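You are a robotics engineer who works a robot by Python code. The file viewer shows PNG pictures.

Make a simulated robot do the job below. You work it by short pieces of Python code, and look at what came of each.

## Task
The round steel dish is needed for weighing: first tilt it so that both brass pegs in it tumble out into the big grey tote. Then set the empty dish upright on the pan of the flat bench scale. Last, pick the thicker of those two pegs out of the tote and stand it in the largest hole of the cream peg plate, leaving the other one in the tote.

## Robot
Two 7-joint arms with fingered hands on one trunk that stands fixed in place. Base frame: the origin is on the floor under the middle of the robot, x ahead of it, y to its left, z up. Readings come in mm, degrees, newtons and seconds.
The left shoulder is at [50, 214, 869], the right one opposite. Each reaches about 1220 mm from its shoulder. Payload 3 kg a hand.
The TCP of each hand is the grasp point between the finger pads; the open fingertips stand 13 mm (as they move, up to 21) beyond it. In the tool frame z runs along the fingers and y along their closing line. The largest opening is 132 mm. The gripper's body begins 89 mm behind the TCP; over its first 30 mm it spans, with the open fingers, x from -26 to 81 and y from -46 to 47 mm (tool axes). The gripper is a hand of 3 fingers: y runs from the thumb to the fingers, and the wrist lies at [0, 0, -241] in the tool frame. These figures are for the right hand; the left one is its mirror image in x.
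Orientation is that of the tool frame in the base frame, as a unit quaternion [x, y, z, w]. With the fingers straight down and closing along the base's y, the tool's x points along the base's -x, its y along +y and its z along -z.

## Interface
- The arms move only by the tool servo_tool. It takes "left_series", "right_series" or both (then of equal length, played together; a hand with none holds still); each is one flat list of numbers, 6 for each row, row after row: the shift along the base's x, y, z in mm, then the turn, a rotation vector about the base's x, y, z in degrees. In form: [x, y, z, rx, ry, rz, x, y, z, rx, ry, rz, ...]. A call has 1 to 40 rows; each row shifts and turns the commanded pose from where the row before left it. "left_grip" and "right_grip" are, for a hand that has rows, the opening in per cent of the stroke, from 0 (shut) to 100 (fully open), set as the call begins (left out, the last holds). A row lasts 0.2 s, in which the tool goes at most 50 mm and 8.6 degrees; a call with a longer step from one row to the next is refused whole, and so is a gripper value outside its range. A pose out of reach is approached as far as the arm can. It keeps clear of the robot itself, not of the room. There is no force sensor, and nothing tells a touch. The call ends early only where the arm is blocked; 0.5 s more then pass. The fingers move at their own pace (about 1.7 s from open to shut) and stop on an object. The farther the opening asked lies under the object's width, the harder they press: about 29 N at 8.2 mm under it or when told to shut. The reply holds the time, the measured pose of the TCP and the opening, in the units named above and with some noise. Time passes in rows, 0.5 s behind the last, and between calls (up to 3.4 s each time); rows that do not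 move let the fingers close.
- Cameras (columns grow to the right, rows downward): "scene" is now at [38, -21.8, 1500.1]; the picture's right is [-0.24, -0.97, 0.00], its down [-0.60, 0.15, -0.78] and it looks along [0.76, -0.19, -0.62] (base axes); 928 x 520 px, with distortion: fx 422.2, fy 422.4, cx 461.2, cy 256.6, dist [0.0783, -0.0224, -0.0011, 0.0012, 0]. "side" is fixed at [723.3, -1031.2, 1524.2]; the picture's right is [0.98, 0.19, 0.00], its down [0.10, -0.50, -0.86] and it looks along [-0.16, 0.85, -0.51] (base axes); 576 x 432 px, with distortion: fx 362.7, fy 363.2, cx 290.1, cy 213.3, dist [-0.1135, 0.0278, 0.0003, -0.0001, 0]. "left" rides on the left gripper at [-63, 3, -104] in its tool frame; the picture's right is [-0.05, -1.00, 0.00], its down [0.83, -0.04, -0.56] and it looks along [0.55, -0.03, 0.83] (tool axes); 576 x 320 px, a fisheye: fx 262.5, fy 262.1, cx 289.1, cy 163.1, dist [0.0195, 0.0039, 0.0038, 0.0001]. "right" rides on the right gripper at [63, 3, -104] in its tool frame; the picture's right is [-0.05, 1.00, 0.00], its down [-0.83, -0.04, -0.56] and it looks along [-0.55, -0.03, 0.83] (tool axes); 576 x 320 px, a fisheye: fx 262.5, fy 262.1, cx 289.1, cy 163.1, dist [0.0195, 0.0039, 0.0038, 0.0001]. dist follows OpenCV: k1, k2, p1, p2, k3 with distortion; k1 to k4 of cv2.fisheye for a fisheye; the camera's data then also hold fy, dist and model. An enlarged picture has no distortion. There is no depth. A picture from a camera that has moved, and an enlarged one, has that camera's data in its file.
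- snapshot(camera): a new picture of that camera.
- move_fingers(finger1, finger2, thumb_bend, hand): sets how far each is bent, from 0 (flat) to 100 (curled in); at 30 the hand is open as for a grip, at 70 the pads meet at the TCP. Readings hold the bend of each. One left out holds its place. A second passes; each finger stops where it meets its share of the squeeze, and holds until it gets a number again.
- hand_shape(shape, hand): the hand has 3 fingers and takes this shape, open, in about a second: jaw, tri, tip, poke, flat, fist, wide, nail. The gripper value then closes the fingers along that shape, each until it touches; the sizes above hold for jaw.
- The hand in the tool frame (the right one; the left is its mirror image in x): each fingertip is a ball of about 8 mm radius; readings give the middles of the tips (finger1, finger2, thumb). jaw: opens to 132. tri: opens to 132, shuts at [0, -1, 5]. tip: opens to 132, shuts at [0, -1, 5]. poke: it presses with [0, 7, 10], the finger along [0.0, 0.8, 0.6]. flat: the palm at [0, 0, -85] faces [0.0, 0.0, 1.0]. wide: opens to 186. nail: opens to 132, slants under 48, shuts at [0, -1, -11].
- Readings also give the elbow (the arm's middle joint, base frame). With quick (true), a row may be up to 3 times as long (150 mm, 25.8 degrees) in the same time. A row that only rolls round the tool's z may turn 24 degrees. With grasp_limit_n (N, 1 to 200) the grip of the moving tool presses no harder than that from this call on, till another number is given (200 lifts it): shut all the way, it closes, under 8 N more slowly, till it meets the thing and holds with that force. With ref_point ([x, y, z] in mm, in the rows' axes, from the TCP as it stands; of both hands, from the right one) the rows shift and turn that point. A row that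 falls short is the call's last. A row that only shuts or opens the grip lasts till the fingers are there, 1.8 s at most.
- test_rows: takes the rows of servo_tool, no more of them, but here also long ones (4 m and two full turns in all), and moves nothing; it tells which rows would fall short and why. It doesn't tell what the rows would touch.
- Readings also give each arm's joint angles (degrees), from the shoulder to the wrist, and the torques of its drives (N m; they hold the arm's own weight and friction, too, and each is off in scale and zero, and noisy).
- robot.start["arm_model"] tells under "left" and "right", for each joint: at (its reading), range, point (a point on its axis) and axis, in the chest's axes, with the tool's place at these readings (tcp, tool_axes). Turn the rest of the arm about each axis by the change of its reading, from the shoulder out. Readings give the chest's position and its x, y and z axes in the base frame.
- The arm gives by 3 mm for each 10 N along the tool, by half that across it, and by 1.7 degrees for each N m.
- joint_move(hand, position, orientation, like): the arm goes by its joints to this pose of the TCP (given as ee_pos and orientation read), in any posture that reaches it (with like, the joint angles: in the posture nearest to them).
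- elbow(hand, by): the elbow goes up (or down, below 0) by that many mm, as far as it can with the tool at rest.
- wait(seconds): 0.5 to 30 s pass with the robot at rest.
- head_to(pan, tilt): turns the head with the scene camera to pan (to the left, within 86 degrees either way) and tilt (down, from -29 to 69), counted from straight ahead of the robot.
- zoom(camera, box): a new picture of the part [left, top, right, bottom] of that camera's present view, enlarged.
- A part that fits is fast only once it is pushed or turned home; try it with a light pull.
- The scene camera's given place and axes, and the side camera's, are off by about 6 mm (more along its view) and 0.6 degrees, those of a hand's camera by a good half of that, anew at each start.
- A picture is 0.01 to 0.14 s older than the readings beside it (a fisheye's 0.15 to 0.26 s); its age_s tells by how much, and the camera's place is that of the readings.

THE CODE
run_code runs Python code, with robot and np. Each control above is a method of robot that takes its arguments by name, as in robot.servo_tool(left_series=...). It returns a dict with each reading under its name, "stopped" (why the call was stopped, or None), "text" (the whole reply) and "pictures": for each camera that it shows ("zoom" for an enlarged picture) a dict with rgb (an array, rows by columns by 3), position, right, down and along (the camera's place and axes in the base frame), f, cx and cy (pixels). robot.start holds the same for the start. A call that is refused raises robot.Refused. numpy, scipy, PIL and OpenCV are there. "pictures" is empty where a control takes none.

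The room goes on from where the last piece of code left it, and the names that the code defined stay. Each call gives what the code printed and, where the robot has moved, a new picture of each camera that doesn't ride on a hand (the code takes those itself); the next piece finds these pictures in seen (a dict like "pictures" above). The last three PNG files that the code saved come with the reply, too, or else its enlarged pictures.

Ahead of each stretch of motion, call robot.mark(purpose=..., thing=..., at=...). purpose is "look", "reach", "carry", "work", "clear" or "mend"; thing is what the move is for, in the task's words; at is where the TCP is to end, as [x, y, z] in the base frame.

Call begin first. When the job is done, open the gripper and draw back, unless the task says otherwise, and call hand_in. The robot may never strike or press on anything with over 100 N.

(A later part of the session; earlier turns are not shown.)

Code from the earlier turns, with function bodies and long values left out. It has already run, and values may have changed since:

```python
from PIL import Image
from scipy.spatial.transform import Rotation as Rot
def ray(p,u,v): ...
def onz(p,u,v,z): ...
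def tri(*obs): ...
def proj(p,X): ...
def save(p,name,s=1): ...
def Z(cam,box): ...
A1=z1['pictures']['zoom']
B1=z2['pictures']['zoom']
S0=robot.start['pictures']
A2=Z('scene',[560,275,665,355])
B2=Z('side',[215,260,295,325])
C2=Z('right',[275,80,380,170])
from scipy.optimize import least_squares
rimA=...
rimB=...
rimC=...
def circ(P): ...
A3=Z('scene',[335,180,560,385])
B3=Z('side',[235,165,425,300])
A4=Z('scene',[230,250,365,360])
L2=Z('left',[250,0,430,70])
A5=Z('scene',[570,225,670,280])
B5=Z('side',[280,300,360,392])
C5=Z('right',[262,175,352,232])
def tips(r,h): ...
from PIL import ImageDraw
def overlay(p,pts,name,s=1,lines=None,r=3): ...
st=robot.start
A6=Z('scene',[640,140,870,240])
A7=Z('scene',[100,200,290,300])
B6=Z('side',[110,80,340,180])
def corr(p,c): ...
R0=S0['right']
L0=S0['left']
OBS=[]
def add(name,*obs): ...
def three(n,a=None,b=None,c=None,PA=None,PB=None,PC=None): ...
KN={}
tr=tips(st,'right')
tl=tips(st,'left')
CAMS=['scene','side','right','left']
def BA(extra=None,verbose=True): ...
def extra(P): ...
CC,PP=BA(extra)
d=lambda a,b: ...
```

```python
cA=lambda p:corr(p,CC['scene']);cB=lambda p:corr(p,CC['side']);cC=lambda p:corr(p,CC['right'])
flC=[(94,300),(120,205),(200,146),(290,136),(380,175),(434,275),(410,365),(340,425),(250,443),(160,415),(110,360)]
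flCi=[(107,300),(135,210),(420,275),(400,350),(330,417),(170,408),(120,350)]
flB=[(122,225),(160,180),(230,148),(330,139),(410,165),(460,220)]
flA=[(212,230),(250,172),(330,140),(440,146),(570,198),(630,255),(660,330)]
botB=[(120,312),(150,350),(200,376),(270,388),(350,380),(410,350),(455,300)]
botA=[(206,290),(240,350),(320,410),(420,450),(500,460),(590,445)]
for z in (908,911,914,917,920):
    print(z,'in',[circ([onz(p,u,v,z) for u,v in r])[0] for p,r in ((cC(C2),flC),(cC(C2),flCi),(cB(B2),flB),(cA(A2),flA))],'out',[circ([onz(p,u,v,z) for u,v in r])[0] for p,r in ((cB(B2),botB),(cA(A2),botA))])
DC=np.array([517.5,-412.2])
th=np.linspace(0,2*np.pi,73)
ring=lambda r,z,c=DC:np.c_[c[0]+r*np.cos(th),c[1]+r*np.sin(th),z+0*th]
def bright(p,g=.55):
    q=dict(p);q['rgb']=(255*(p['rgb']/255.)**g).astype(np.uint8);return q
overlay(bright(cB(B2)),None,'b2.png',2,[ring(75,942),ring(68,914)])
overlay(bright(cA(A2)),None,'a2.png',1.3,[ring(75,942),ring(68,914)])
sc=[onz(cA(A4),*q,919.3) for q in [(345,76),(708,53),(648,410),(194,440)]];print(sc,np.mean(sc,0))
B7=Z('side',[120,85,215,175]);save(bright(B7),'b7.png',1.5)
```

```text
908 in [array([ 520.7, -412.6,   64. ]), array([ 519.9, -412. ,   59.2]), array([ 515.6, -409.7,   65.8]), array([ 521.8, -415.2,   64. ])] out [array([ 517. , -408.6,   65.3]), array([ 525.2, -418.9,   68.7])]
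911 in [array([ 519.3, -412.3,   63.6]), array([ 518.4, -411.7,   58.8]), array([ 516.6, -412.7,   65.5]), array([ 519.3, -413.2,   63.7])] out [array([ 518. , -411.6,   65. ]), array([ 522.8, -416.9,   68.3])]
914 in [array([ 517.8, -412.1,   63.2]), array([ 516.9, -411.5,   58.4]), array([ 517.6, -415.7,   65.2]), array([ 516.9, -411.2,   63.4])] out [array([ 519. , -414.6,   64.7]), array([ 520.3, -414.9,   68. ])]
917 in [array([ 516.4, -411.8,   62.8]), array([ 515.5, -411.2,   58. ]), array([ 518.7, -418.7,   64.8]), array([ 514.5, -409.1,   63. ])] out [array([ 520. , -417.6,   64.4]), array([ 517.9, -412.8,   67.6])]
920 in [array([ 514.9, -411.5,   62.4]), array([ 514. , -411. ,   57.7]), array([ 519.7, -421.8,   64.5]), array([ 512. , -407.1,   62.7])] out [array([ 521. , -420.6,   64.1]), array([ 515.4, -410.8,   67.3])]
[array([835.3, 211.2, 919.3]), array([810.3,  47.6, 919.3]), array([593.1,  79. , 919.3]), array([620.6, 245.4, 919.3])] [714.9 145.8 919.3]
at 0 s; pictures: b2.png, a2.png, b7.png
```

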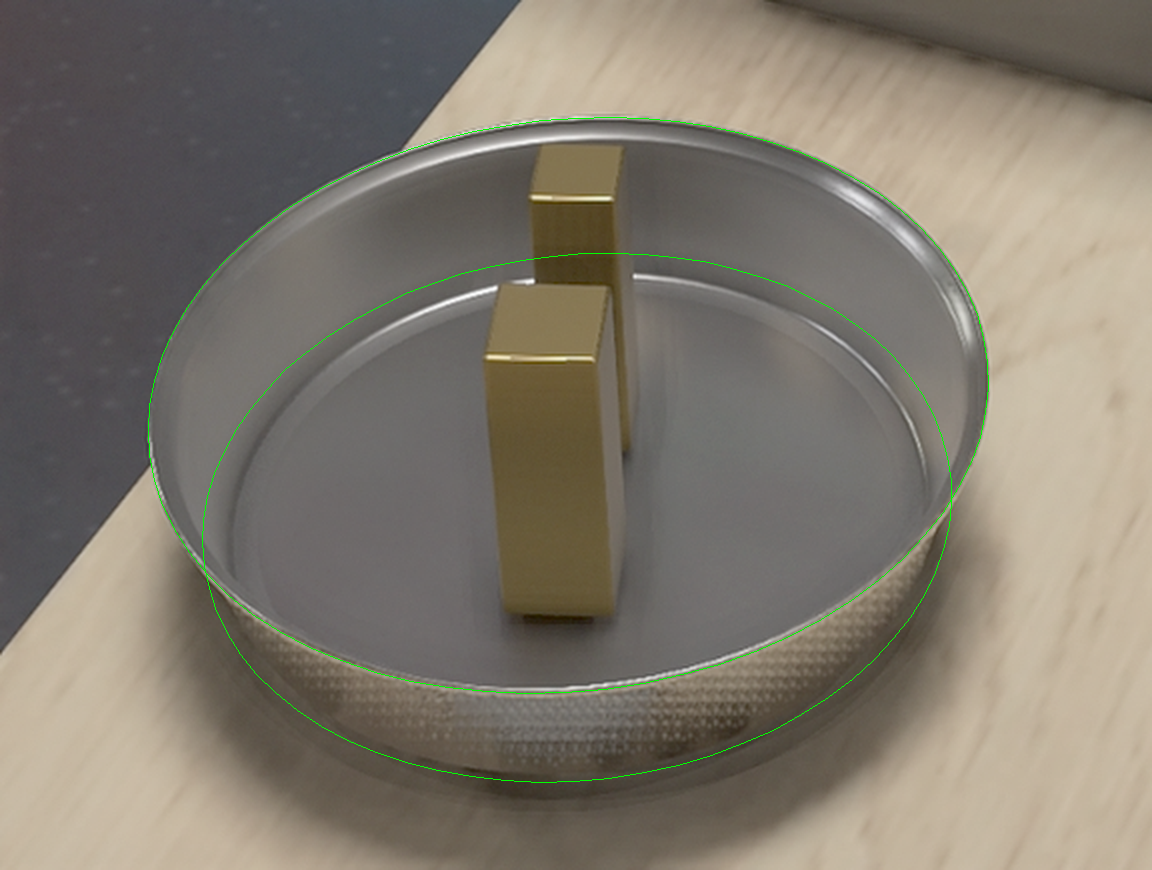

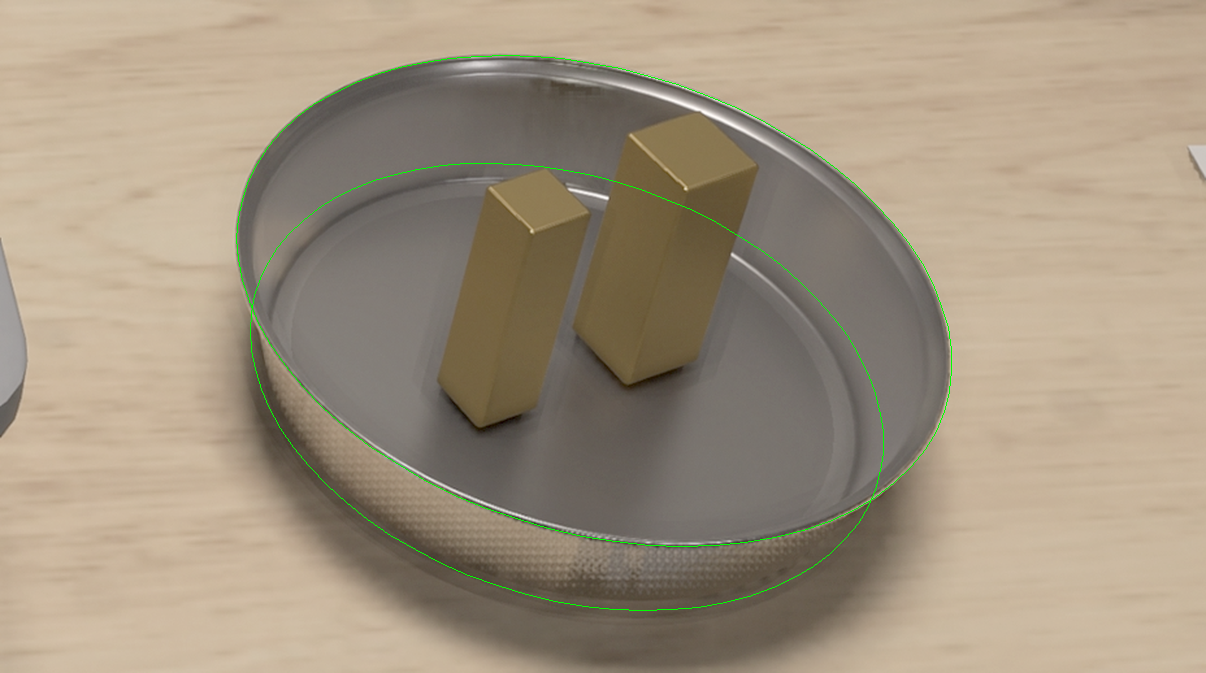

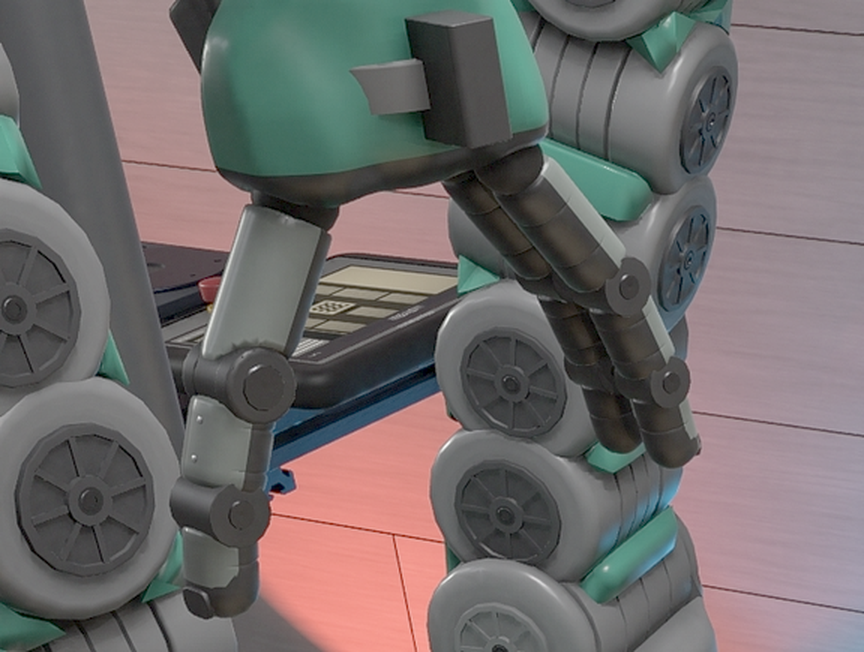

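```python
def onplane(p,u,v,P0,n):
    o,d=ray(p,u,v);return o+d*((np.array(P0)-o)@n)/(d@n)
def tool(r,h,X): return Rot.from_quat(r[h+'_orientation']).inv().apply(X-np.array(r[h+'_ee_pos']))
for n,q,x in [('th pip',(636,112),547),('th dip',(735,207),548),('th tip',(782,252),559),('f pip',(88,204),536),('f dip',(100,320),537),('f tip',(140,370),547)]:
    print(n,tool(st,'left',onplane(cA(A7),*q,[x,0,0],np.array([1.,0,0]))))
for n,a,b in [('cab bottom right front',(463,125),(479,207)),('cab top right front',(464,13),(503,113))]:
    print(n,tri((cA(S0['scene']),*a),(cB(S0['side']),*b)))
def handR(az,lean):
    # az: azimuth of the thumb side seen from the dish centre; lean>0: wrist leans out over the thumb side
    e=np.array([np.cos(np.radians(az)),np.sin(np.radians(az)),0]);u=np.array([0,0,1.]);l=np.radians(lean)
    z=-(u*np.cos(l)+e*np.sin(l));y=-e*np.cos(l)+u*np.sin(l)
    return Rot.from_matrix(np.stack([np.cross(y,z),y,z],1))
def rows_between(poses):
    out=[]
    for (p0,R0_),(p1,R1_) in zip(poses[:-1],poses[1:]):
        out+=list(np.array(p1)-np.array(p0))+list(np.degrees((R1_*R0_.inv()).as_rotvec()))
    return [float(x) for x in out]
cur=(np.array(st['right_ee_pos']),Rot.from_quat(st['right_orientation']))
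ev=lambda az:np.array([np.cos(np.radians(az)),np.sin(np.radians(az)),0])
G=np.r_[DC,930]+71*ev(-102)
seq=[cur,(G+[0,-20,90],handR(-102,30)),(G,handR(-102,30)),(G+[0,0,150],handR(-102,30)),([655,-230,1090],handR(-102,30)),([660,-190,1100],handR(-102,-25)),([665,-160,1110],handR(-102,-75)),([660,-120,1110],handR(-120,-20)),([655,120,1100],handR(-180,30)),([655,155,950],handR(-190,30))]
t=robot.test_rows(right_series=rows_between(seq));print(t['text'])
```

```text
th pip [ 11.7 -58.6 -49.7]
th dip [ 10.8 -72.  -17.9]
th tip [ -0.2 -75.7   5.1]
f pip [ 22.7  57.4 -50.8]
f dip [ 21.8  69.5 -18.2]
f tip [11.8 73.8  4.7]
cab bottom right front (array([1014.4, -258.2, 1125.4]), [5.4, 5.4])
cab top right front (array([1011.1, -262.9, 1349.5]), [0.5, 0.5])
right hand would fall short: row 6, 7, 8, 9 (row 6: joint 6 at its end (1 is at the shoulder); short by 28.0 mm and 41.0 degrees; no clear posture reaches the last pose from here; it does with the tool turned by [7.0, -12.0, 5.0] degrees about the base axes)
right fingertips at the last pose, as now bent (base frame): [[724.0, 156.0, 983.0], [719.0, 132.0, 983.0], [594.0, 167.0, 909.0]]
at 0 s; pictures: scene, side
```

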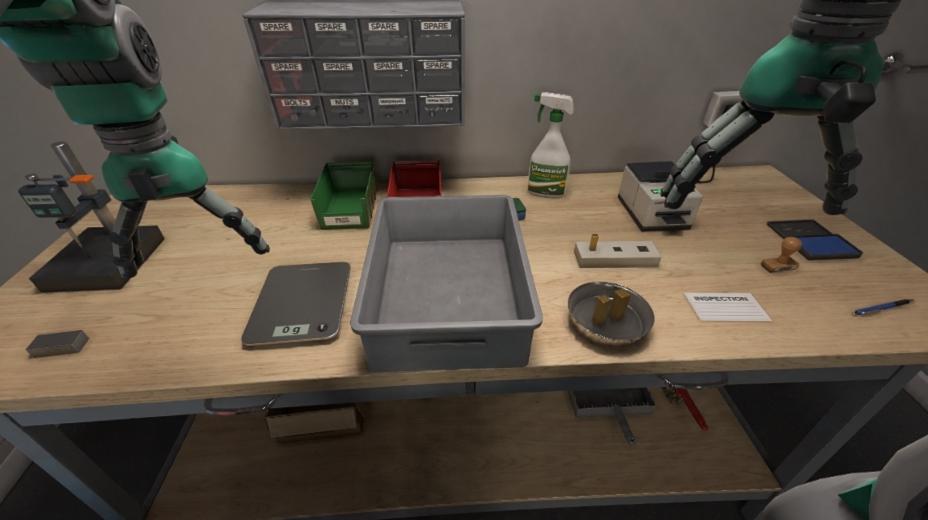

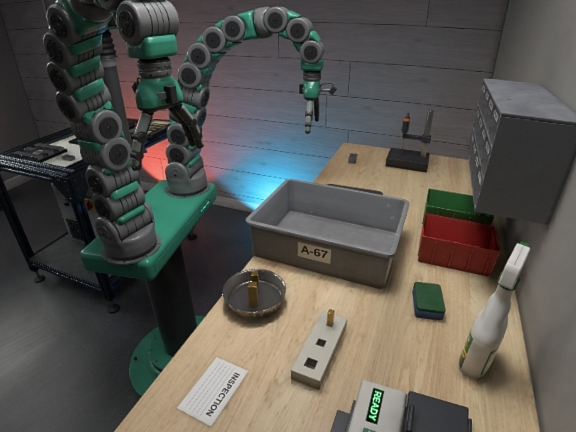

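```python
AM=st['arm_model'];LIM=np.array(AM['right']['range'])
def rx(a):c,s=np.cos(a),np.sin(a);return np.array([[1,0,0],[0,c,-s],[0,s,c]])
def ry(a):c,s=np.cos(a),np.sin(a);return np.array([[c,0,s],[0,1,0],[-s,0,c]])
def rz(a):c,s=np.cos(a),np.sin(a);return np.array([[c,-s,0],[s,c,0],[0,0,1]])
PAR=np.array([0.,75.8,65.,241.3])
def fk(q,h='right',par=None,chain=False):
    z0,L,b,t=PAR if par is None else par
    q=np.radians(q);s=-1 if h=='right' else 1
    p=np.array([50,s*213.7,954.2+z0]);R=rz(s*q[0]);ch=[p.copy()]
    for i in range(3): R=R@ry(q[1]);p=p+L*R[:,2];ch.append(p)
    for i in range(2): R=R@rx(-s*q[2]);p=p+L*R[:,2];ch.append(p)
    for i in range(4): R=R@ry(q[3]);p=p+L*R[:,2];ch.append(p)
    R=R@rz(-s*q[4]);p=p+b*R[:,2];ch.append(p)
    for i in range(3):
        R=R@ry(q[5]);p=p+(L if i<2 else t)*R[:,2];ch.append(p)
    R=R@rz(-s*q[6]+s*np.pi/2)
    return (p,R,np.array(ch)) if chain else (p,R)
for h in ('left','right'):
    p,R,ch=fk(AM[h]['at'],h,chain=True);print(h,p-[0,0,954.2],AM[h]['tcp']);print(np.round(R.T,3).tolist(),AM[h]['tool_axes']);print((ch-[0,0,954.2])[[2,4,8,9,12]].round(1).tolist(),AM[h]['point'][1:6])
```

```text
left [558.8 213.6 205.3] [559.0, 213.7, 205.0]
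[[-1.0, 0.0, 0.0], [0.0, 1.0, 0.0], [-0.0, 0.0, -1.0]] [[-1.0, 0.0, 0.0004], [0.0, 1.0, 0.0], [-0.0004, 0.0, -1.0]]
[[73.3, 213.0, 149.6], [119.4, 212.9, 294.0], [308.8, 216.9, 513.1], [383.3, 215.9, 527.2], [558.9, 213.6, 446.6]] [[73.3, 213.0, 149.5], [119.4, 213.0, 293.8], [308.7, 217.0, 512.8], [383.2, 216.1, 526.8], [559.1, 213.7, 446.3]]
right [ 352.  -400.5  314.7] [352.1, -400.5, 314.6]
[[0.911, -0.413, 0.0], [-0.413, -0.911, -0.0], [0.0, -0.0, -1.0]] [[-0.9107, 0.413, -0.0003], [0.413, 0.9107, -0.0001], [0.0003, -0.0002, -1.0]]
[[47.3, -212.8, 151.6], [39.5, -218.1, 302.7], [125.8, -300.8, 565.3], [187.4, -328.0, 600.2], [351.9, -400.4, 556.0]] [[47.3, -212.8, 151.5], [39.5, -218.1, 302.5], [125.7, -300.8, 565.0], [187.2, -327.9, 599.9], [352.1, -400.5, 555.9]]
at 0 s; pictures: none, as the robot has not moved
```

```python
def fk(q,h='right',chain=False):
    z0,L,b,t=PAR
    q=np.radians(q);s=-1 if h=='right' else 1
    p=np.array([50,s*213.7,954.2+z0]);R=rz(s*q[0]);ch=[p.copy()]
    A=ry(q[1])
    for i in range(3): R=R@A;p=p+L*R[:,2];ch.append(p)
    A=rx(-s*q[2])
    for i in range(2): R=R@A;p=p+L*R[:,2];ch.append(p)
    A=ry(q[3])
    for i in range(4): R=R@A;p=p+L*R[:,2];ch.append(p)
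    R=R@rz(-s*q[4]);p=p+b*R[:,2];ch.append(p)
    A=ry(q[5])
    for i in range(3):
        R=R@A;p=p+(L if i<2 else t)*R[:,2];ch.append(p)
    R=R@rz(-s*q[6]+np.pi/2)
    return (p,R,np.array(ch)) if chain else (p,R)
def ik(p,R,q0,h='right',w=.02,zonly=False):
    Rm=R.as_matrix()
    def f(q):
        a,B=fk(q,h)
        e=np.degrees(B[:,2]-Rm[:,2]) if zonly else np.degrees(Rot.from_matrix(B@Rm.T).as_rotvec())
        return np.r_[a-p,4*e,w*(q-q0)*np.array([1,3,2,4,1,3,1])]
    r=least_squares(f,np.clip(q0,LIM[:,0]+.01,LIM[:,1]-.01),bounds=(LIM[:,0],LIM[:,1]),max_nfev=60)
    return r.x,np.linalg.norm(r.fun[:3]),np.linalg.norm(r.fun[3:6])/4
qR=np.array(st['right_joint angles'])
def leanR(az,lean):
    # wrist leans towards azimuth az; camera (+x) on the az side
    e=ev(az);u=np.array([0,0,1.]);l=np.radians(lean)
    z=-(u*np.cos(l)+e*np.sin(l));x=e*np.cos(l)-u*np.sin(l)
    return Rot.from_matrix(np.stack([x,np.cross(z,x),z],1))
def maxlean(p,az,mx=120):
    q=ik(np.array(p,float),leanR(az,0),qR,zonly=True,w=.002)[0]
    for l in range(0,mx+1,5):
        q2,a,b=ik(np.array(p,float),leanR(az,l),q,zonly=True,w=.002)
        if a>1 or b>.5: return l-5
        q=q2
    return mx
for n,p in [('dish',[517,-412,935]),('dish up',[517,-412,1080]),('tote',[670,-140,1050]),('tote hi',[670,-140,1100]),('scale',[725,145,955]),('scale up',[725,145,1080]),('totefloor',[670,-140,920]),('hole',[678,-584,960])]:
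    print(n,{az:maxlean(p,az) for az in range(-180,180,30)})
```

```text
dish {-180: 40, -150: 120, -120: 110, -90: 70, -60: 45, -30: 35, 0: 40, 30: 55, 60: 95, 90: 120, 120: 55, 150: 35}
dish up {-180: 55, -150: 120, -120: 120, -90: 50, -60: 25, -30: 20, 0: 20, 30: 30, 60: 90, 90: 120, 120: 70, 150: 50}
tote {-180: 70, -150: 85, -120: 120, -90: 105, -60: 30, -30: 15, 0: 10, 30: 10, 60: 20, 90: 120, 120: 120, 150: 120}
tote hi {-180: 75, -150: 90, -120: 120, -90: 105, -60: 15, -30: 5, 0: 5, 30: 5, 60: 10, 90: 60, 120: 120, 150: 120}
scale {-180: 120, -150: 60, -120: 120, -90: 120, -60: 30, -30: 0, 0: 0, 30: 0, 60: 0, 90: 0, 120: 80, 150: 120}
scale up {-180: -5, -150: -5, -120: -5, -90: -5, -60: -5, -30: -5, 0: -5, 30: -5, 60: -5, 90: -5, 120: -5, 150: -5}
totefloor {-180: 60, -150: 120, -120: 120, -90: 120, -60: 55, -30: 25, 0: 20, 30: 25, 60: 35, 90: 115, 120: 115, 150: 120}
hole {-180: 120, -150: 120, -120: 115, -90: 10, -60: 5, -30: 5, 0: 5, 30: 10, 60: 120, 90: 120, 120: 120, 150: 60}
at 0 s; pictures: none, as the robot has not moved
```

```python
def dishR(A,lean):
    # wrist leans towards azimuth A; camera on the opposite side
    return leanR(A+180,-lean)
def margin_path(poses,q=None,w=.02):
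    q=qR if q is None else q
    for p,R in poses:
        q0=q.copy()
        q,a,b=ik(np.array(p,float),R,q,w=w)
        print(np.array(p),q,round(a,1),round(b,1))
    return q
TC=np.array([671.,-140.3,0]);tx=ev(-12);ty=ev(78)
for A in (-55,-65,-75):
    print('A',A)
    lam=20;P=TC-25*tx-25*ty
    seq=[cur,(np.r_[DC,1040],dishR(A,lam)),(np.r_[DC,932],dishR(A,lam)),(np.r_[DC,1070],dishR(A,lam)),(P+[0,0,1072],dishR(A,lam)),(P+[0,0,1030],dishR(A,lam-30)),(P+[0,0,1020],dishR(A,lam-60)),(P+[0,0,1035],dishR(A,lam-90)),(P+[0,0,1095],dishR(A,lam-115)),(P+[0,30,1110],dishR(A-20,lam-60)),([690,20,1090],dishR(-130,lam-10)),([725,145,1040],dishR(-150,lam)),([725,145,950],dishR(-150,lam))]
    margin_path(seq[1:])
    t=robot.test_rows(right_series=rows_between(seq));print(t['text'])
```

```text
A -55
[ 517.5 -412.2 1040. ] [ 18.6  10.4   7.5  15.2  -3.   34.8 -59.8] 0.0 0.0
[ 517.5 -412.2  932. ] [ 18.8  11.6   8.9  18.9  -5.4  28.7 -60.7] 0.0 0.0
[ 517.5 -412.2 1070. ] [ 18.6  10.4   7.1  13.9  -2.1  36.7 -59.6] 0.0 0.0
[ 641.3 -159.6 1072. ] [ -0.8  13.8   3.2   9.7  11.8  37.2 -34.6] 0.0 0.0
[ 641.3 -159.6 1030. ] [ -2.8   9.   -5.9  18.1   1.7  25.3 -26.7] 0.0 0.0
[ 641.3 -159.6 1020. ] [ -7.5   6.9 -19.1  22.7  -4.9  18.5  -6.9] 0.0 0.0
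[ 641.3 -159.6 1035. ] [-10.9   7.7 -33.9  24.1 -12.4  18.1  17.6] 0.0 0.0
[ 641.3 -159.6 1095. ] [-15.   10.2 -36.   25.  -34.7  22.4  39.1] 0.0 0.0
[ 641.3 -129.6 1110. ] [ -9.7  10.5 -13.6  13.9 -16.6  32.    7.6] 0.0 0.0
[ 690   20 1090] [-11.7  13.1  -3.4  10.   10.8  30.7  57.7] 0.0 0.0
[ 725  145 1040] [-17.   14.6  -7.1  10.9  11.2  24.   87.1] 0.0 0.0
[725 145 950] [-16.6  15.   -8.4  14.2  13.7  19.   85.2] 0.0 0.0
every row is in reach
right fingertips at the last pose, as now bent (base frame): [[774.0, 88.0, 950.0], [755.0, 77.0, 942.0], [690.0, 211.0, 946.0]]
A -65
[ 517.5 -412.2 1040. ] [ 20.2   9.9   7.7  16.   -1.   33.8 -51.2] 0.0 0.0
[ 517.5 -412.2  932. ] [ 20.6  11.1   9.1  19.7  -3.4  27.7 -52.7] 0.0 0.0
[ 517.5 -412.2 1070. ] [ 20.3   9.8   7.3  14.7  -0.1  35.6 -50.8] 0.0 0.0
[ 641.3 -159.6 1072. ] [  0.4  12.8   3.   11.3  13.2  35.3 -26.2] 0.0 0.0
[ 641.3 -159.6 1030. ] [ -2.2   9.4  -6.5  17.4   1.9  26.3 -16.6] 0.0 0.0
[ 641.3 -159.6 1020. ] [ -6.3   8.5 -18.6  20.3  -7.6  22.5   2.4] 0.0 0.0
[ 641.3 -159.6 1035. ] [ -8.3  10.1 -29.8  20.8 -19.4  24.2  22.7] 0.0 0.0
[ 641.3 -159.6 1095. ] [ -6.3  11.6 -35.9  20.2 -32.5  28.5  32.3] 0.0 0.0
[ 641.3 -129.6 1110. ] [ -5.3  12.6 -15.1  10.4 -15.3  36.4  13.7] 0.0 0.0
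[ 690   20 1090] [-8.3 13.  -5.5  9.8 14.1 30.8 57.6] 0.0 0.0
[ 725  145 1040] [-13.5  14.5  -9.3  10.6  14.4  24.2  87.1] 0.0 0.0
[725 145 950] [-12.9  15.  -11.1  13.9  17.7  19.3  84.8] 0.0 0.0
right hand would fall short: row 9, 10, 11, 12 (row 9: the arm would meet the other arm; short by 28.0 mm and 49.0 degrees; another posture of the arm reaches the last pose)
right fingertips at the last pose, as now bent (base frame): [[774.0, 88.0, 950.0], [755.0, 77.0, 942.0], [690.0, 211.0, 946.0]]
A -75
[ 517.5 -412.2 1040. ] [ 22.2   9.3   7.6  17.    1.2  32.4 -42.8] 0.0 0.0
[ 517.5 -412.2  932. ] [ 22.7  10.6   8.8  20.5  -1.   26.4 -45. ] 0.0 0.0
[ 517.5 -412.2 1070. ] [ 22.2   9.2   7.2  15.7   2.   34.3 -42.2] 0.0 0.0
[ 641.3 -159.6 1072. ] [  1.9  11.7   2.6  12.9  14.8  33.2 -17.9] 0.0 0.0
[ 641.3 -159.6 1030. ] [-1.4  9.8 -7.1 16.6  2.5 27.3 -6.7] 0.0 0.0
[ 641.3 -159.6 1020. ] [ -5.2  10.3 -17.6  17.8 -10.   26.4  10.8] 0.0 0.0
[ 641.3 -159.6 1035. ] [ -7.2  12.9 -25.8  17.4 -25.5  30.   26.3] 0.0 0.0
[ 641.3 -159.6 1095. ] [ -6.3  14.8 -30.   17.2 -41.   34.5  31.3] 0.0 0.0
[ 641.3 -129.6 1110. ] [-28.   14.8  -0.1   9.3 -37.3  39.   21. ] 0.9 0.4
[ 690   20 1090] [-34.1  13.   10.1   9.1 -10.6  31.2  58.4] 0.0 0.0
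[ 725  145 1040] [-41.6  14.5   9.2  10.6 -12.6  24.2  88. ] 0.0 0.0
[725 145 950] [-42.3  15.   11.   13.9 -15.7  19.2  89.7] 0.0 0.0
right hand would fall short: row 7, 8, 9, 10, 11, 12 (row 7: the arm would meet the other arm; short by 4.0 mm and 8.0 degrees; another posture of the arm reaches the last pose)
right fingertips at the last pose, as now bent (base frame): [[774.0, 88.0, 950.0], [755.0, 77.0, 942.0], [690.0, 211.0, 946.0]]
at 0 s; pictures: scene, side
```

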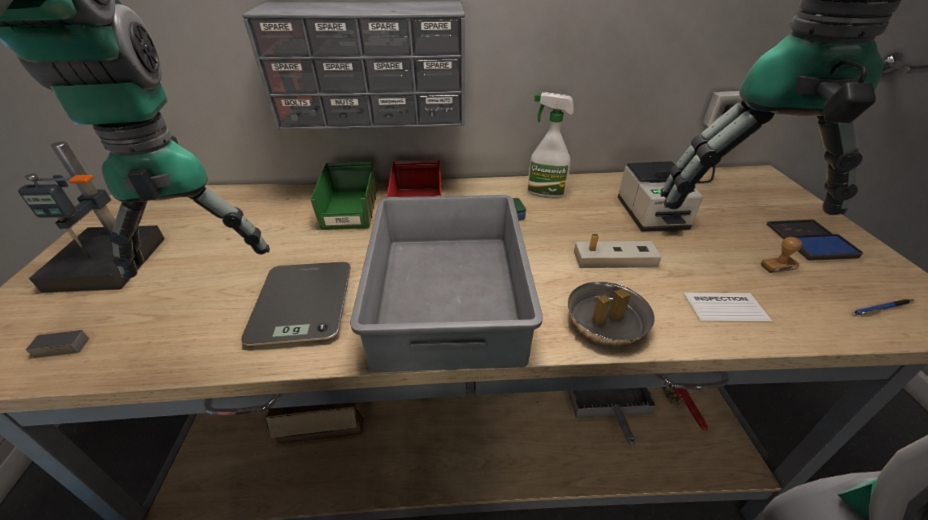

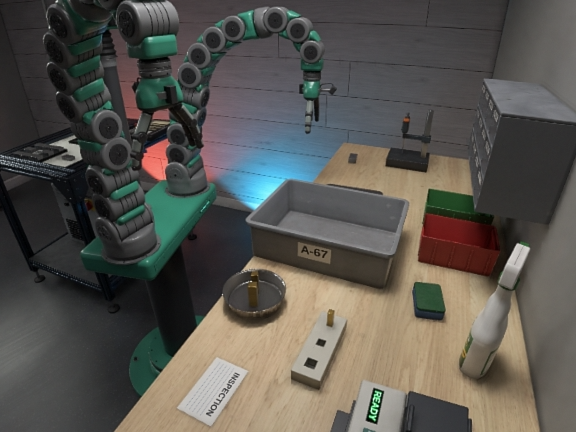

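```python
from scipy.interpolate import PchipInterpolator, CubicSpline
from scipy.spatial.transform import RotationSpline, Slerp
def pose(r,h='right'): return np.array(r[h+'_ee_pos'],float),Rot.from_quat(r[h+'_orientation'])
CMD={'right':pose(st,'right'),'left':pose(st,'left')}
def path(way,vmax=40,wmax=7,n=None,ramp=3):
    P=np.array([w[0] for w in way],float);Rs=Rot.concatenate([w[1] for w in way])
    dd=np.maximum(np.linalg.norm(np.diff(P,axis=0),axis=1)/vmax,np.degrees((Rs[1:]*Rs[:-1].inv()).magnitude())/wmax)+1e-6
    s=np.r_[0,np.cumsum(dd)]
    fp=PchipInterpolator(s,P);fr=Slerp(s,Rs)
    ss=np.linspace(0,s[-1],600);pp=fp(ss);rr=fr(ss)
    c=np.r_[0,np.cumsum(np.maximum(np.linalg.norm(np.diff(pp,axis=0),axis=1)/vmax,np.degrees((rr[1:]*rr[:-1].inv()).magnitude())/wmax)+1e-9)]
    def prof(n):
        k=np.arange(n);return np.minimum(1,np.minimum((k+1)/ramp,(n-k)/ramp))
    if n is None:
        n=1
        while prof(n).sum()<c[-1]: n+=1
    u=np.r_[0,np.cumsum(prof(n))];u=u/u[-1]*c[-1]
    si=np.clip(np.interp(u,c,ss),0,s[-1])
    return [(fp(x),fr(x)) for x in si]
last=st
def show(r,h='right'):
    p,R=pose(r,h);print('t',r['t'],'stopped',r['stopped'],h,p,'err',p-CMD[h][0],np.degrees((R*CMD[h][1].inv()).as_rotvec()),'w',r[h+'_width'],'q',r[h+'_joint angles'],'bend',r[h+'_bend'],'tips',r[h+'_fingertips'])
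def go(way,grip=None,left=None,test=True,hold=0,kw={},**k):
    global last
    ps=path([CMD['right']]+way,**k);ps+= [ps[-1]]*hold;a=dict(right_series=rows_between(ps))
    if left is not None:
        pl=path([CMD['left']]+left,n=len(ps)-1);a['left_series']=rows_between(pl)
    if test:
        t=robot.test_rows(**a)['text']
        if 'every row is in reach' not in t: print(t);raise RuntimeError('unreachable')
    if grip is not None: a['right_grip']=grip
    last=robot.servo_tool(**a,**kw);CMD['right']=ps[-1]
    if left is not None: CMD['left']=pl[-1]
    print('rows',len(ps)-1);show(last)
    return last
A0=-65;lam=20;RG=dishR(A0,lam);zt=RG.as_matrix()[:,2]
GP=np.r_[DC,942]+13*zt
PRE=GP-95*zt
robot.mark(purpose='reach',thing='round steel dish',at=[float(x) for x in GP])
r=robot.hand_shape(shape='wide',hand='right');print(r['right_width'],r['right_bend'],r['right_fingertips'])
LP=(np.array([490.,440,1175]),Rot.from_euler('z',26,degrees=True)*CMD['left'][1])
go([(PRE+[-35,5,75],Slerp([0,1],Rot.concatenate([CMD['right'][1],RG]))(.8)),(PRE,RG)],grip=93,left=[LP]);show(last,'left')
H1=robot.snapshot(camera='right')['pictures']['right']
overlay(cC(H1),tips(last,'right'),'h1.png',2,[ring(75,942)])
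A8=Z('scene',[530,170,720,360]);overlay(cA(A8),tips(last,'right'),'a8.png',1,[ring(75,942)])
B8=Z('side',[180,190,330,330]);overlay(cB(B8),tips(last,'right'),'b8.png',1.6,[ring(75,942)])
```

```text
185.5 [2.0, 2.0, 0.0] [[11.6, 101.2, -12.0], [-11.5, 102.9, -12.1], [0.5, -101.1, -14.8]]
rows 10
t 3.4 stopped None right [ 531.8 -435.8 1020.2] err [2.4 1.8 1.1] [-0.1 -0.   0. ] w 174.0 q [20.9, 11.3, 8.2, 14.9, -1.7, 33.8, -53.3] bend [10.0, 10.0, 0.0] tips [[12.4, 94.0, -7.7], [-11.9, 93.9, -7.5], [-0.1, -95.0, -10.6]]
t 3.4 stopped None left [ 490.   441.4 1174. ] err [ 0.   1.4 -1. ] [-0.3  0.1  0.2] w 131.8 q [16.8, 5.1, 6.1, 15.1, -11.9, 34.6, 93.1] bend [30.0, 30.0, 30.0] tips [[-12.6, 73.6, 5.2], [11.7, 73.4, 5.4], [-0.2, -74.7, 4.1]]
at 3 s; pictures: scene, side, h1.png, a8.png, b8.png
```

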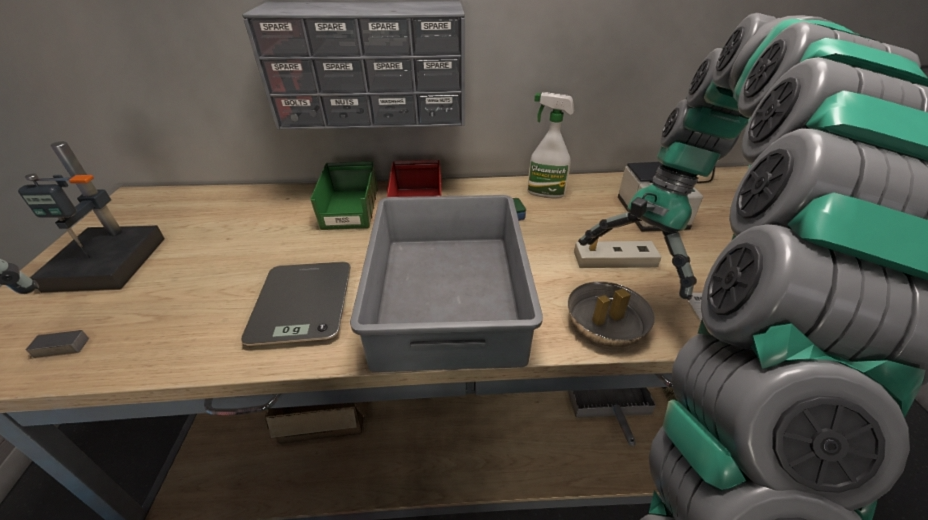

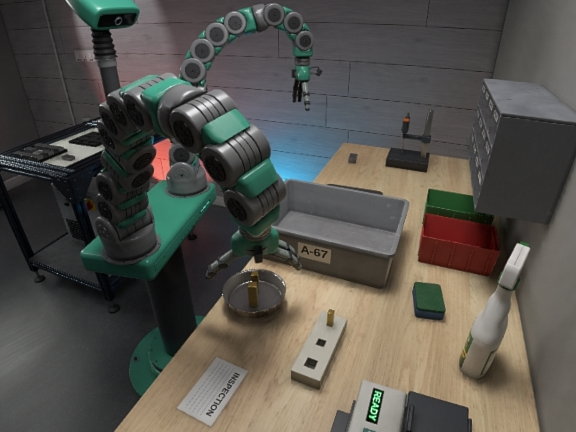

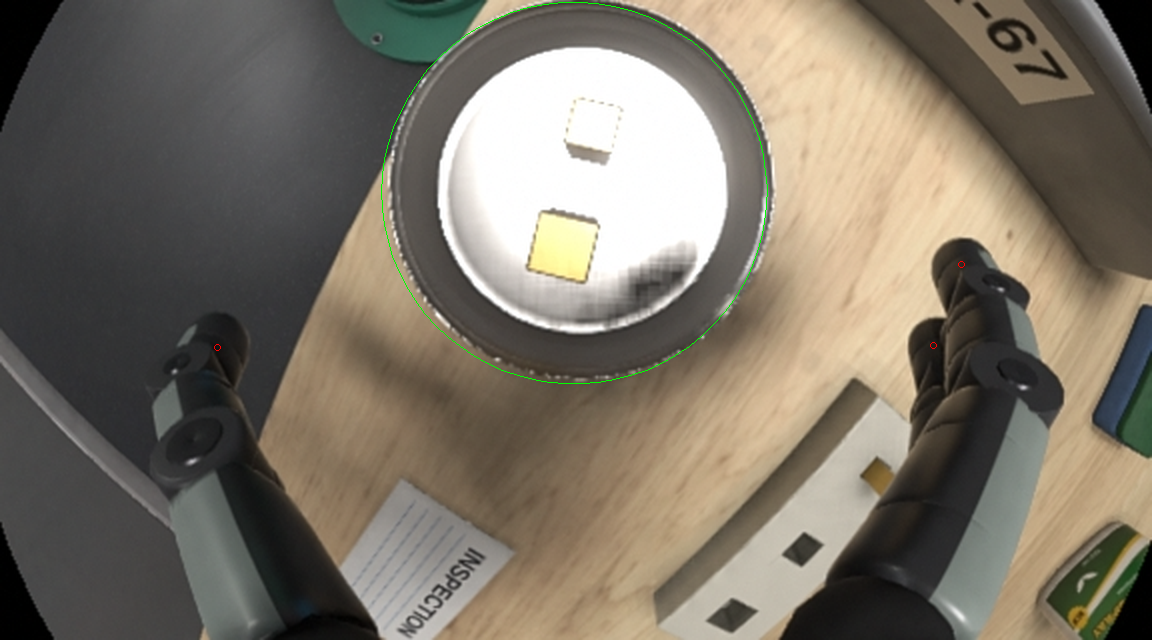

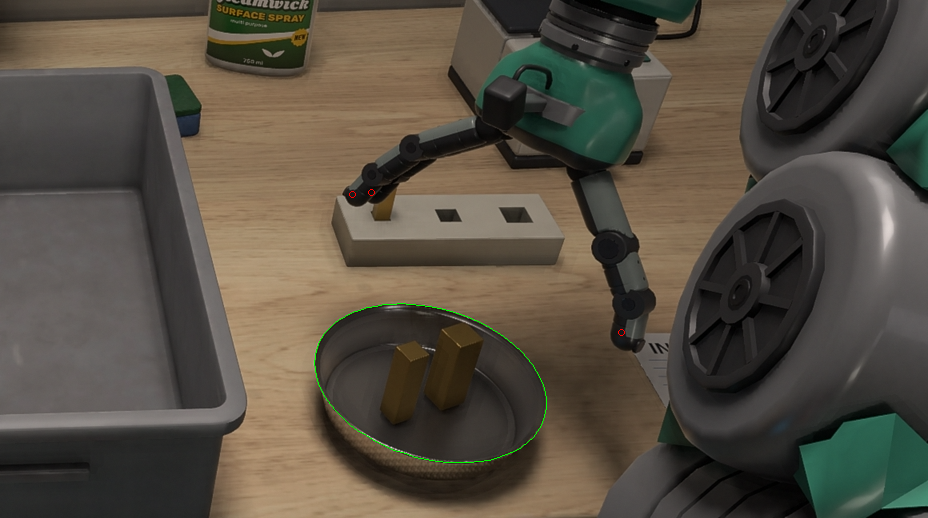

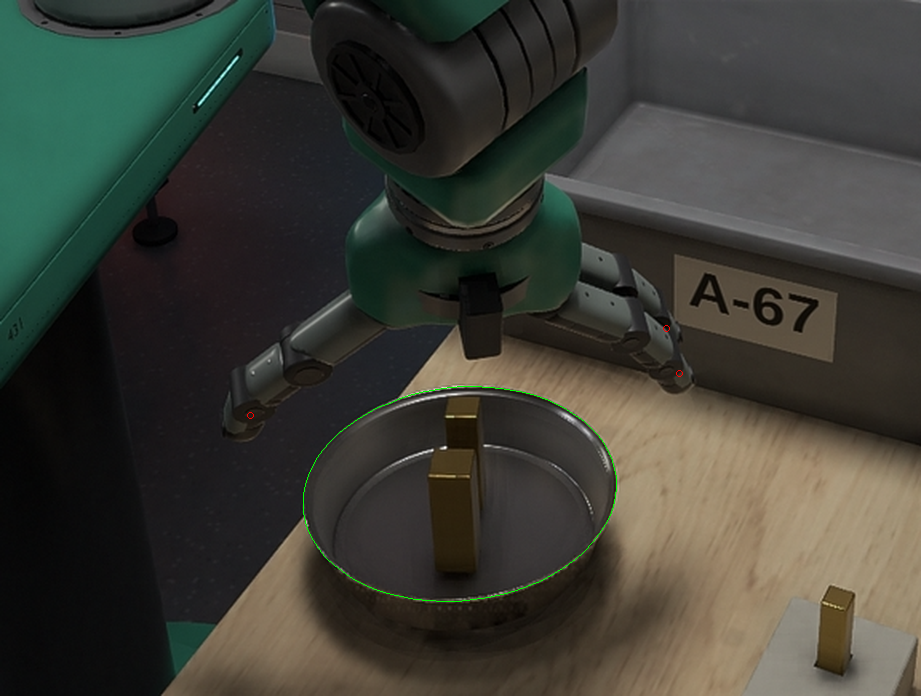

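```python
p_,R_=pose(last);X_=R_.as_matrix()[:,0]
for n,q,x in [('f pip',(1018,372),22.7),('f dip',(997,282),21.8),('f tip',(961,267),12),('th pip',(197,441),11.7),('th dip',(177,363),10.8),('th tip',(217,344),0)]:
    print(n,tool(last,'right',onplane(cC(H1),q[0]/2-.25,q[1]/2-.25,p_+x*X_,X_)))
for n,q,x in [('f pip',(411,148),22.7),('f dip',(372,174),21.8),('f tip',(356,195),12),('th pip',(608,250),11.7),('th dip',(630,305),10.8),('th tip',(624,336),0)]:
    print(n,tool(last,'right',onplane(cA(A8),*q,p_+x*X_,X_)))
print(robot.snapshot(camera='right')['text'])
rimH=[(388,190),(420,85),(490,18),(580,1),(680,25),(750,100),(775,195),(745,295),(670,362),(580,382),(480,352),(410,280)]
print(circ([onz(cC(H1),u/2-.25,v/2-.25,942) for u,v in rimH]))
```

```text
f pip [ 22.7  64.  -59.7]
f dip [ 21.8  81.8 -32.5]
f tip [12.  93.8 -8. ]
th pip [ 11.7 -63.5 -55.6]
th dip [ 10.8 -87.2 -32. ]
th tip [ -0.  -96.3  -9. ]
f pip [ 22.7  63.2 -58.2]
f dip [ 21.8  81.8 -30.3]
f tip [12.  91.6 -8.7]
th pip [ 11.7 -69.6 -54.6]
th dip [ 10.8 -94.2 -31.5]
th tip [  0.  -96.9  -9.7]
taken
(array([ 519.7, -410.1,   75.3]), np.float64(0.58))
at 3 s; pictures: none, as the robot has not moved
```

```python
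for i in range(5):
    s=robot.snapshot(camera='right');p=s['pictures']['right'];print(p['position'],np.round(p['along'],4).tolist(),p['age_s'],[k for k in s if k not in('pictures',)][:6])
print(H1['position'],p_+R_.apply([63,3,-104]), CMD['right'][0]+CMD['right'][1].apply([63,3,-104]))
print(R0['position'],pose(st)[0]+pose(st)[1].apply([63,3,-104]))
```

```text
[ 525.5 -414.4 1137.3] [0.0743, -0.226, -0.9713] 0.169 ['stopped', 'text', 'taken']
[ 525.5 -414.4 1137.3] [0.0743, -0.226, -0.9713] 0.169 ['stopped', 'text', 'taken']
[ 525.5 -414.4 1137.3] [0.0743, -0.226, -0.9713] 0.169 ['stopped', 'text', 'taken']
[ 525.5 -414.4 1137.3] [0.0743, -0.226, -0.9713] 0.169 ['stopped', 'text', 'taken']
[ 525.5 -414.4 1137.3] [0.0743, -0.226, -0.9713] 0.169 ['stopped', 'text', 'taken']
[ 525.5 -414.4 1137.3] [ 524.4 -413.  1139.4] [ 522.1 -414.9 1138.3]
[ 296.9 -372.9 1371.6] [ 294.8 -372.2 1371.8]
at 3 s; pictures: none, as the robot has not moved
```

```python
GP=np.r_[DC,942]+16*zt
go([(GP,RG)],vmax=25)
last=robot.servo_tool(right_series=[0]*6,right_grip=0);show(last)
H2=robot.snapshot(camera='right')['pictures']['right']
overlay(cC(H2),tips(last,'right'),'h1.png',2,[ring(75,942)])
A9=Z('scene',[545,255,685,365]);overlay(cA(A9),tips(last,'right'),'a8.png',1,[ring(75,942)])
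B9=Z('side',[200,240,310,330]);overlay(cB(bright(B9)),tips(last,'right'),'b8.png',1.6,[ring(75,942)])
print(last['right_joint torques'])
```

```text
rows 6
t 4.9 stopped None right [ 517.3 -407.1  927.6] err [2.1 0.1 0.6] [-0.1 -0.   0. ] w 174.1 q [20.9, 11.1, 8.6, 20.0, -2.5, 27.3, -52.7] bend [10.0, 10.0, 0.0] tips [[12.4, 94.0, -7.7], [-11.9, 93.9, -7.5], [-0.1, -95.0, -10.6]]
t 6.8 stopped None right [ 516.7 -407.5  929.1] err [ 1.5 -0.3  2.1] [-0.1 -0.3  0.1] w 148.0 q [20.9, 11.0, 8.6, 20.0, -2.5, 27.3, -52.8] bend [26.0, 25.0, 26.0] tips [[11.7, 79.0, 1.8], [-12.1, 80.3, 1.0], [-0.3, -81.2, 0.7]]
[-0.58, -11.12, -2.02, 2.76, 0.35, 0.94, 0.07]
at 7 s; pictures: scene, side, h1.png, a8.png, b8.png
```

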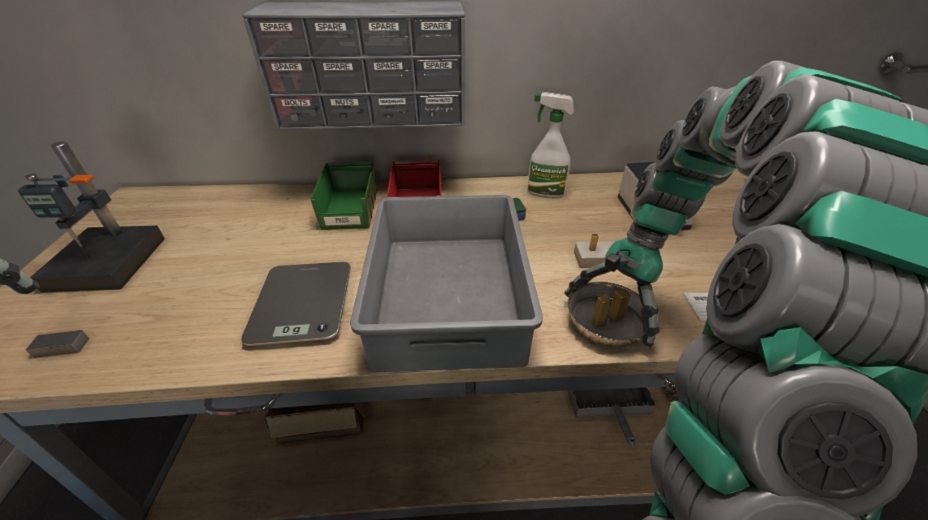

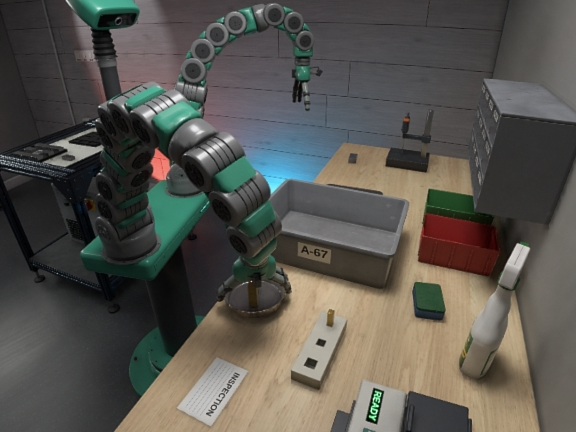

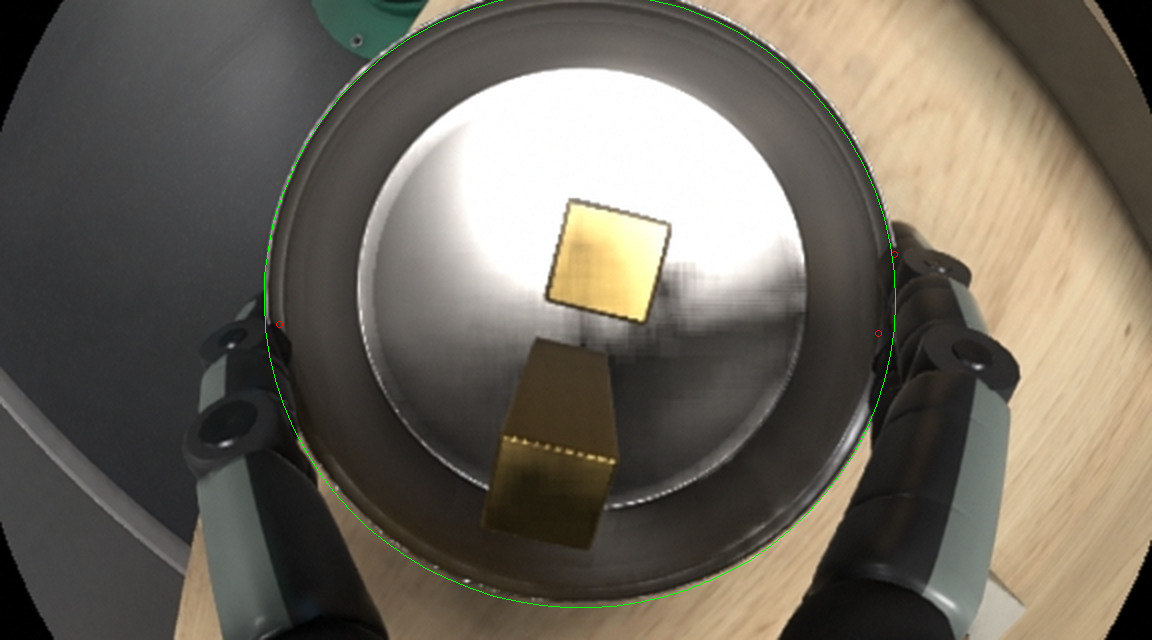

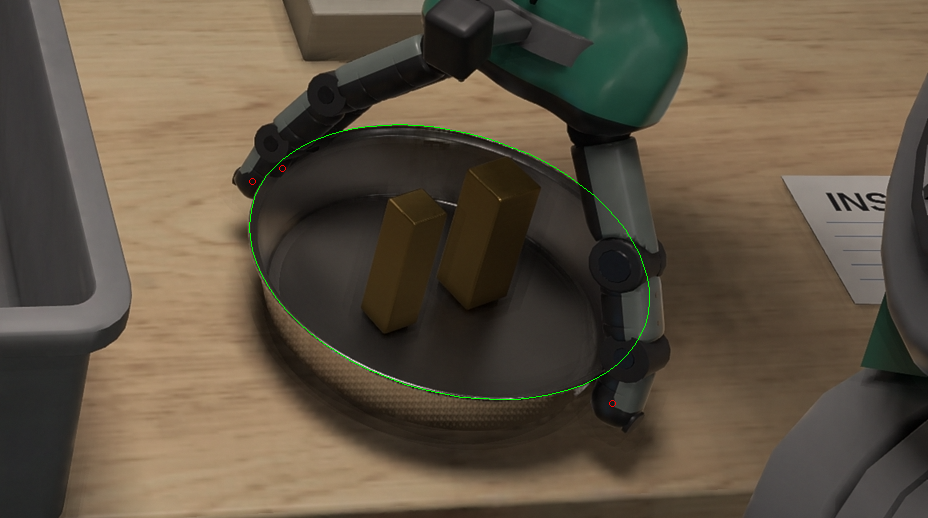

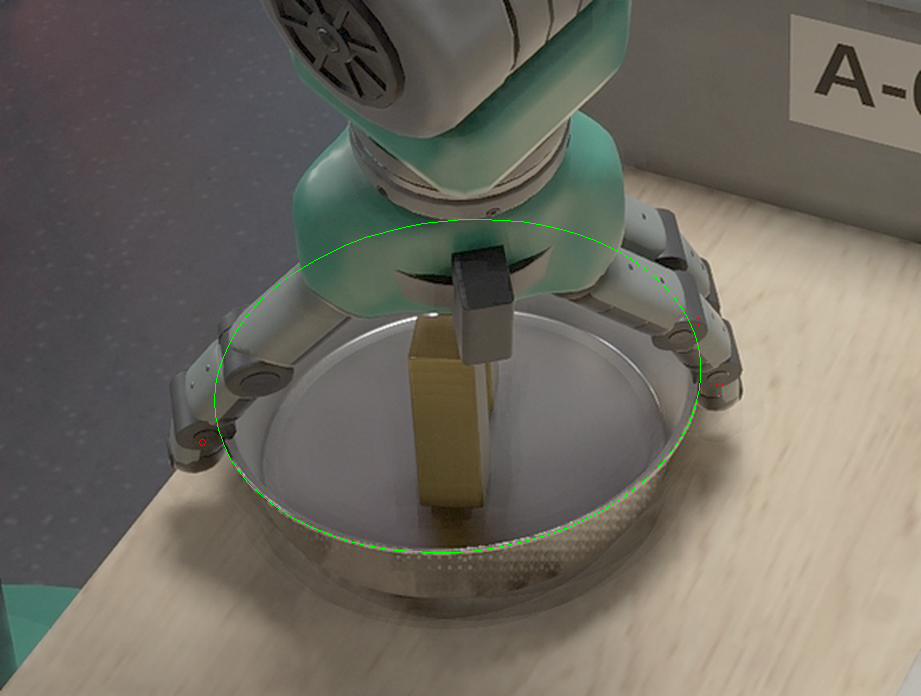

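```python
robot.mark(purpose='carry',thing='round steel dish',at=[645.,-165.,1070.])
UP=GP+[0,0,135]
go([(UP,RG)],vmax=22,ramp=4)
H3=robot.snapshot(camera='right')['pictures']['right']
save(H3,'h1.png',2)
dz=np.array(last['right_ee_pos'])-[516.7,-407.5,928]
A9=Z('scene',[545,190,725,340]);overlay(cA(A9),tips(last,'right'),'a8.png',1,[ring(75,942)+dz])
B9=Z('side',[195,195,305,285]);overlay(cB(bright(B9)),tips(last,'right'),'b8.png',1.6,[ring(75,942)+dz])
print(last['right_joint torques'])
```

```text
rows 10
t 9.1 stopped None right [ 517.9 -406.8 1063.2] err [2.7 0.4 1.2] [ 0.  -0.1 -0. ] w 143.7 q [19.1, 9.6, 7.9, 15.2, -1.1, 35.0, -50.2] bend [26.0, 26.0, 30.0] tips [[11.8, 77.9, 1.6], [-11.8, 78.8, 0.8], [-0.3, -81.2, 0.7]]
[-0.33, -23.52, -2.42, -9.55, 0.91, 0.69, 0.03]
at 9 s; pictures: scene, side, h1.png, a8.png, b8.png
```

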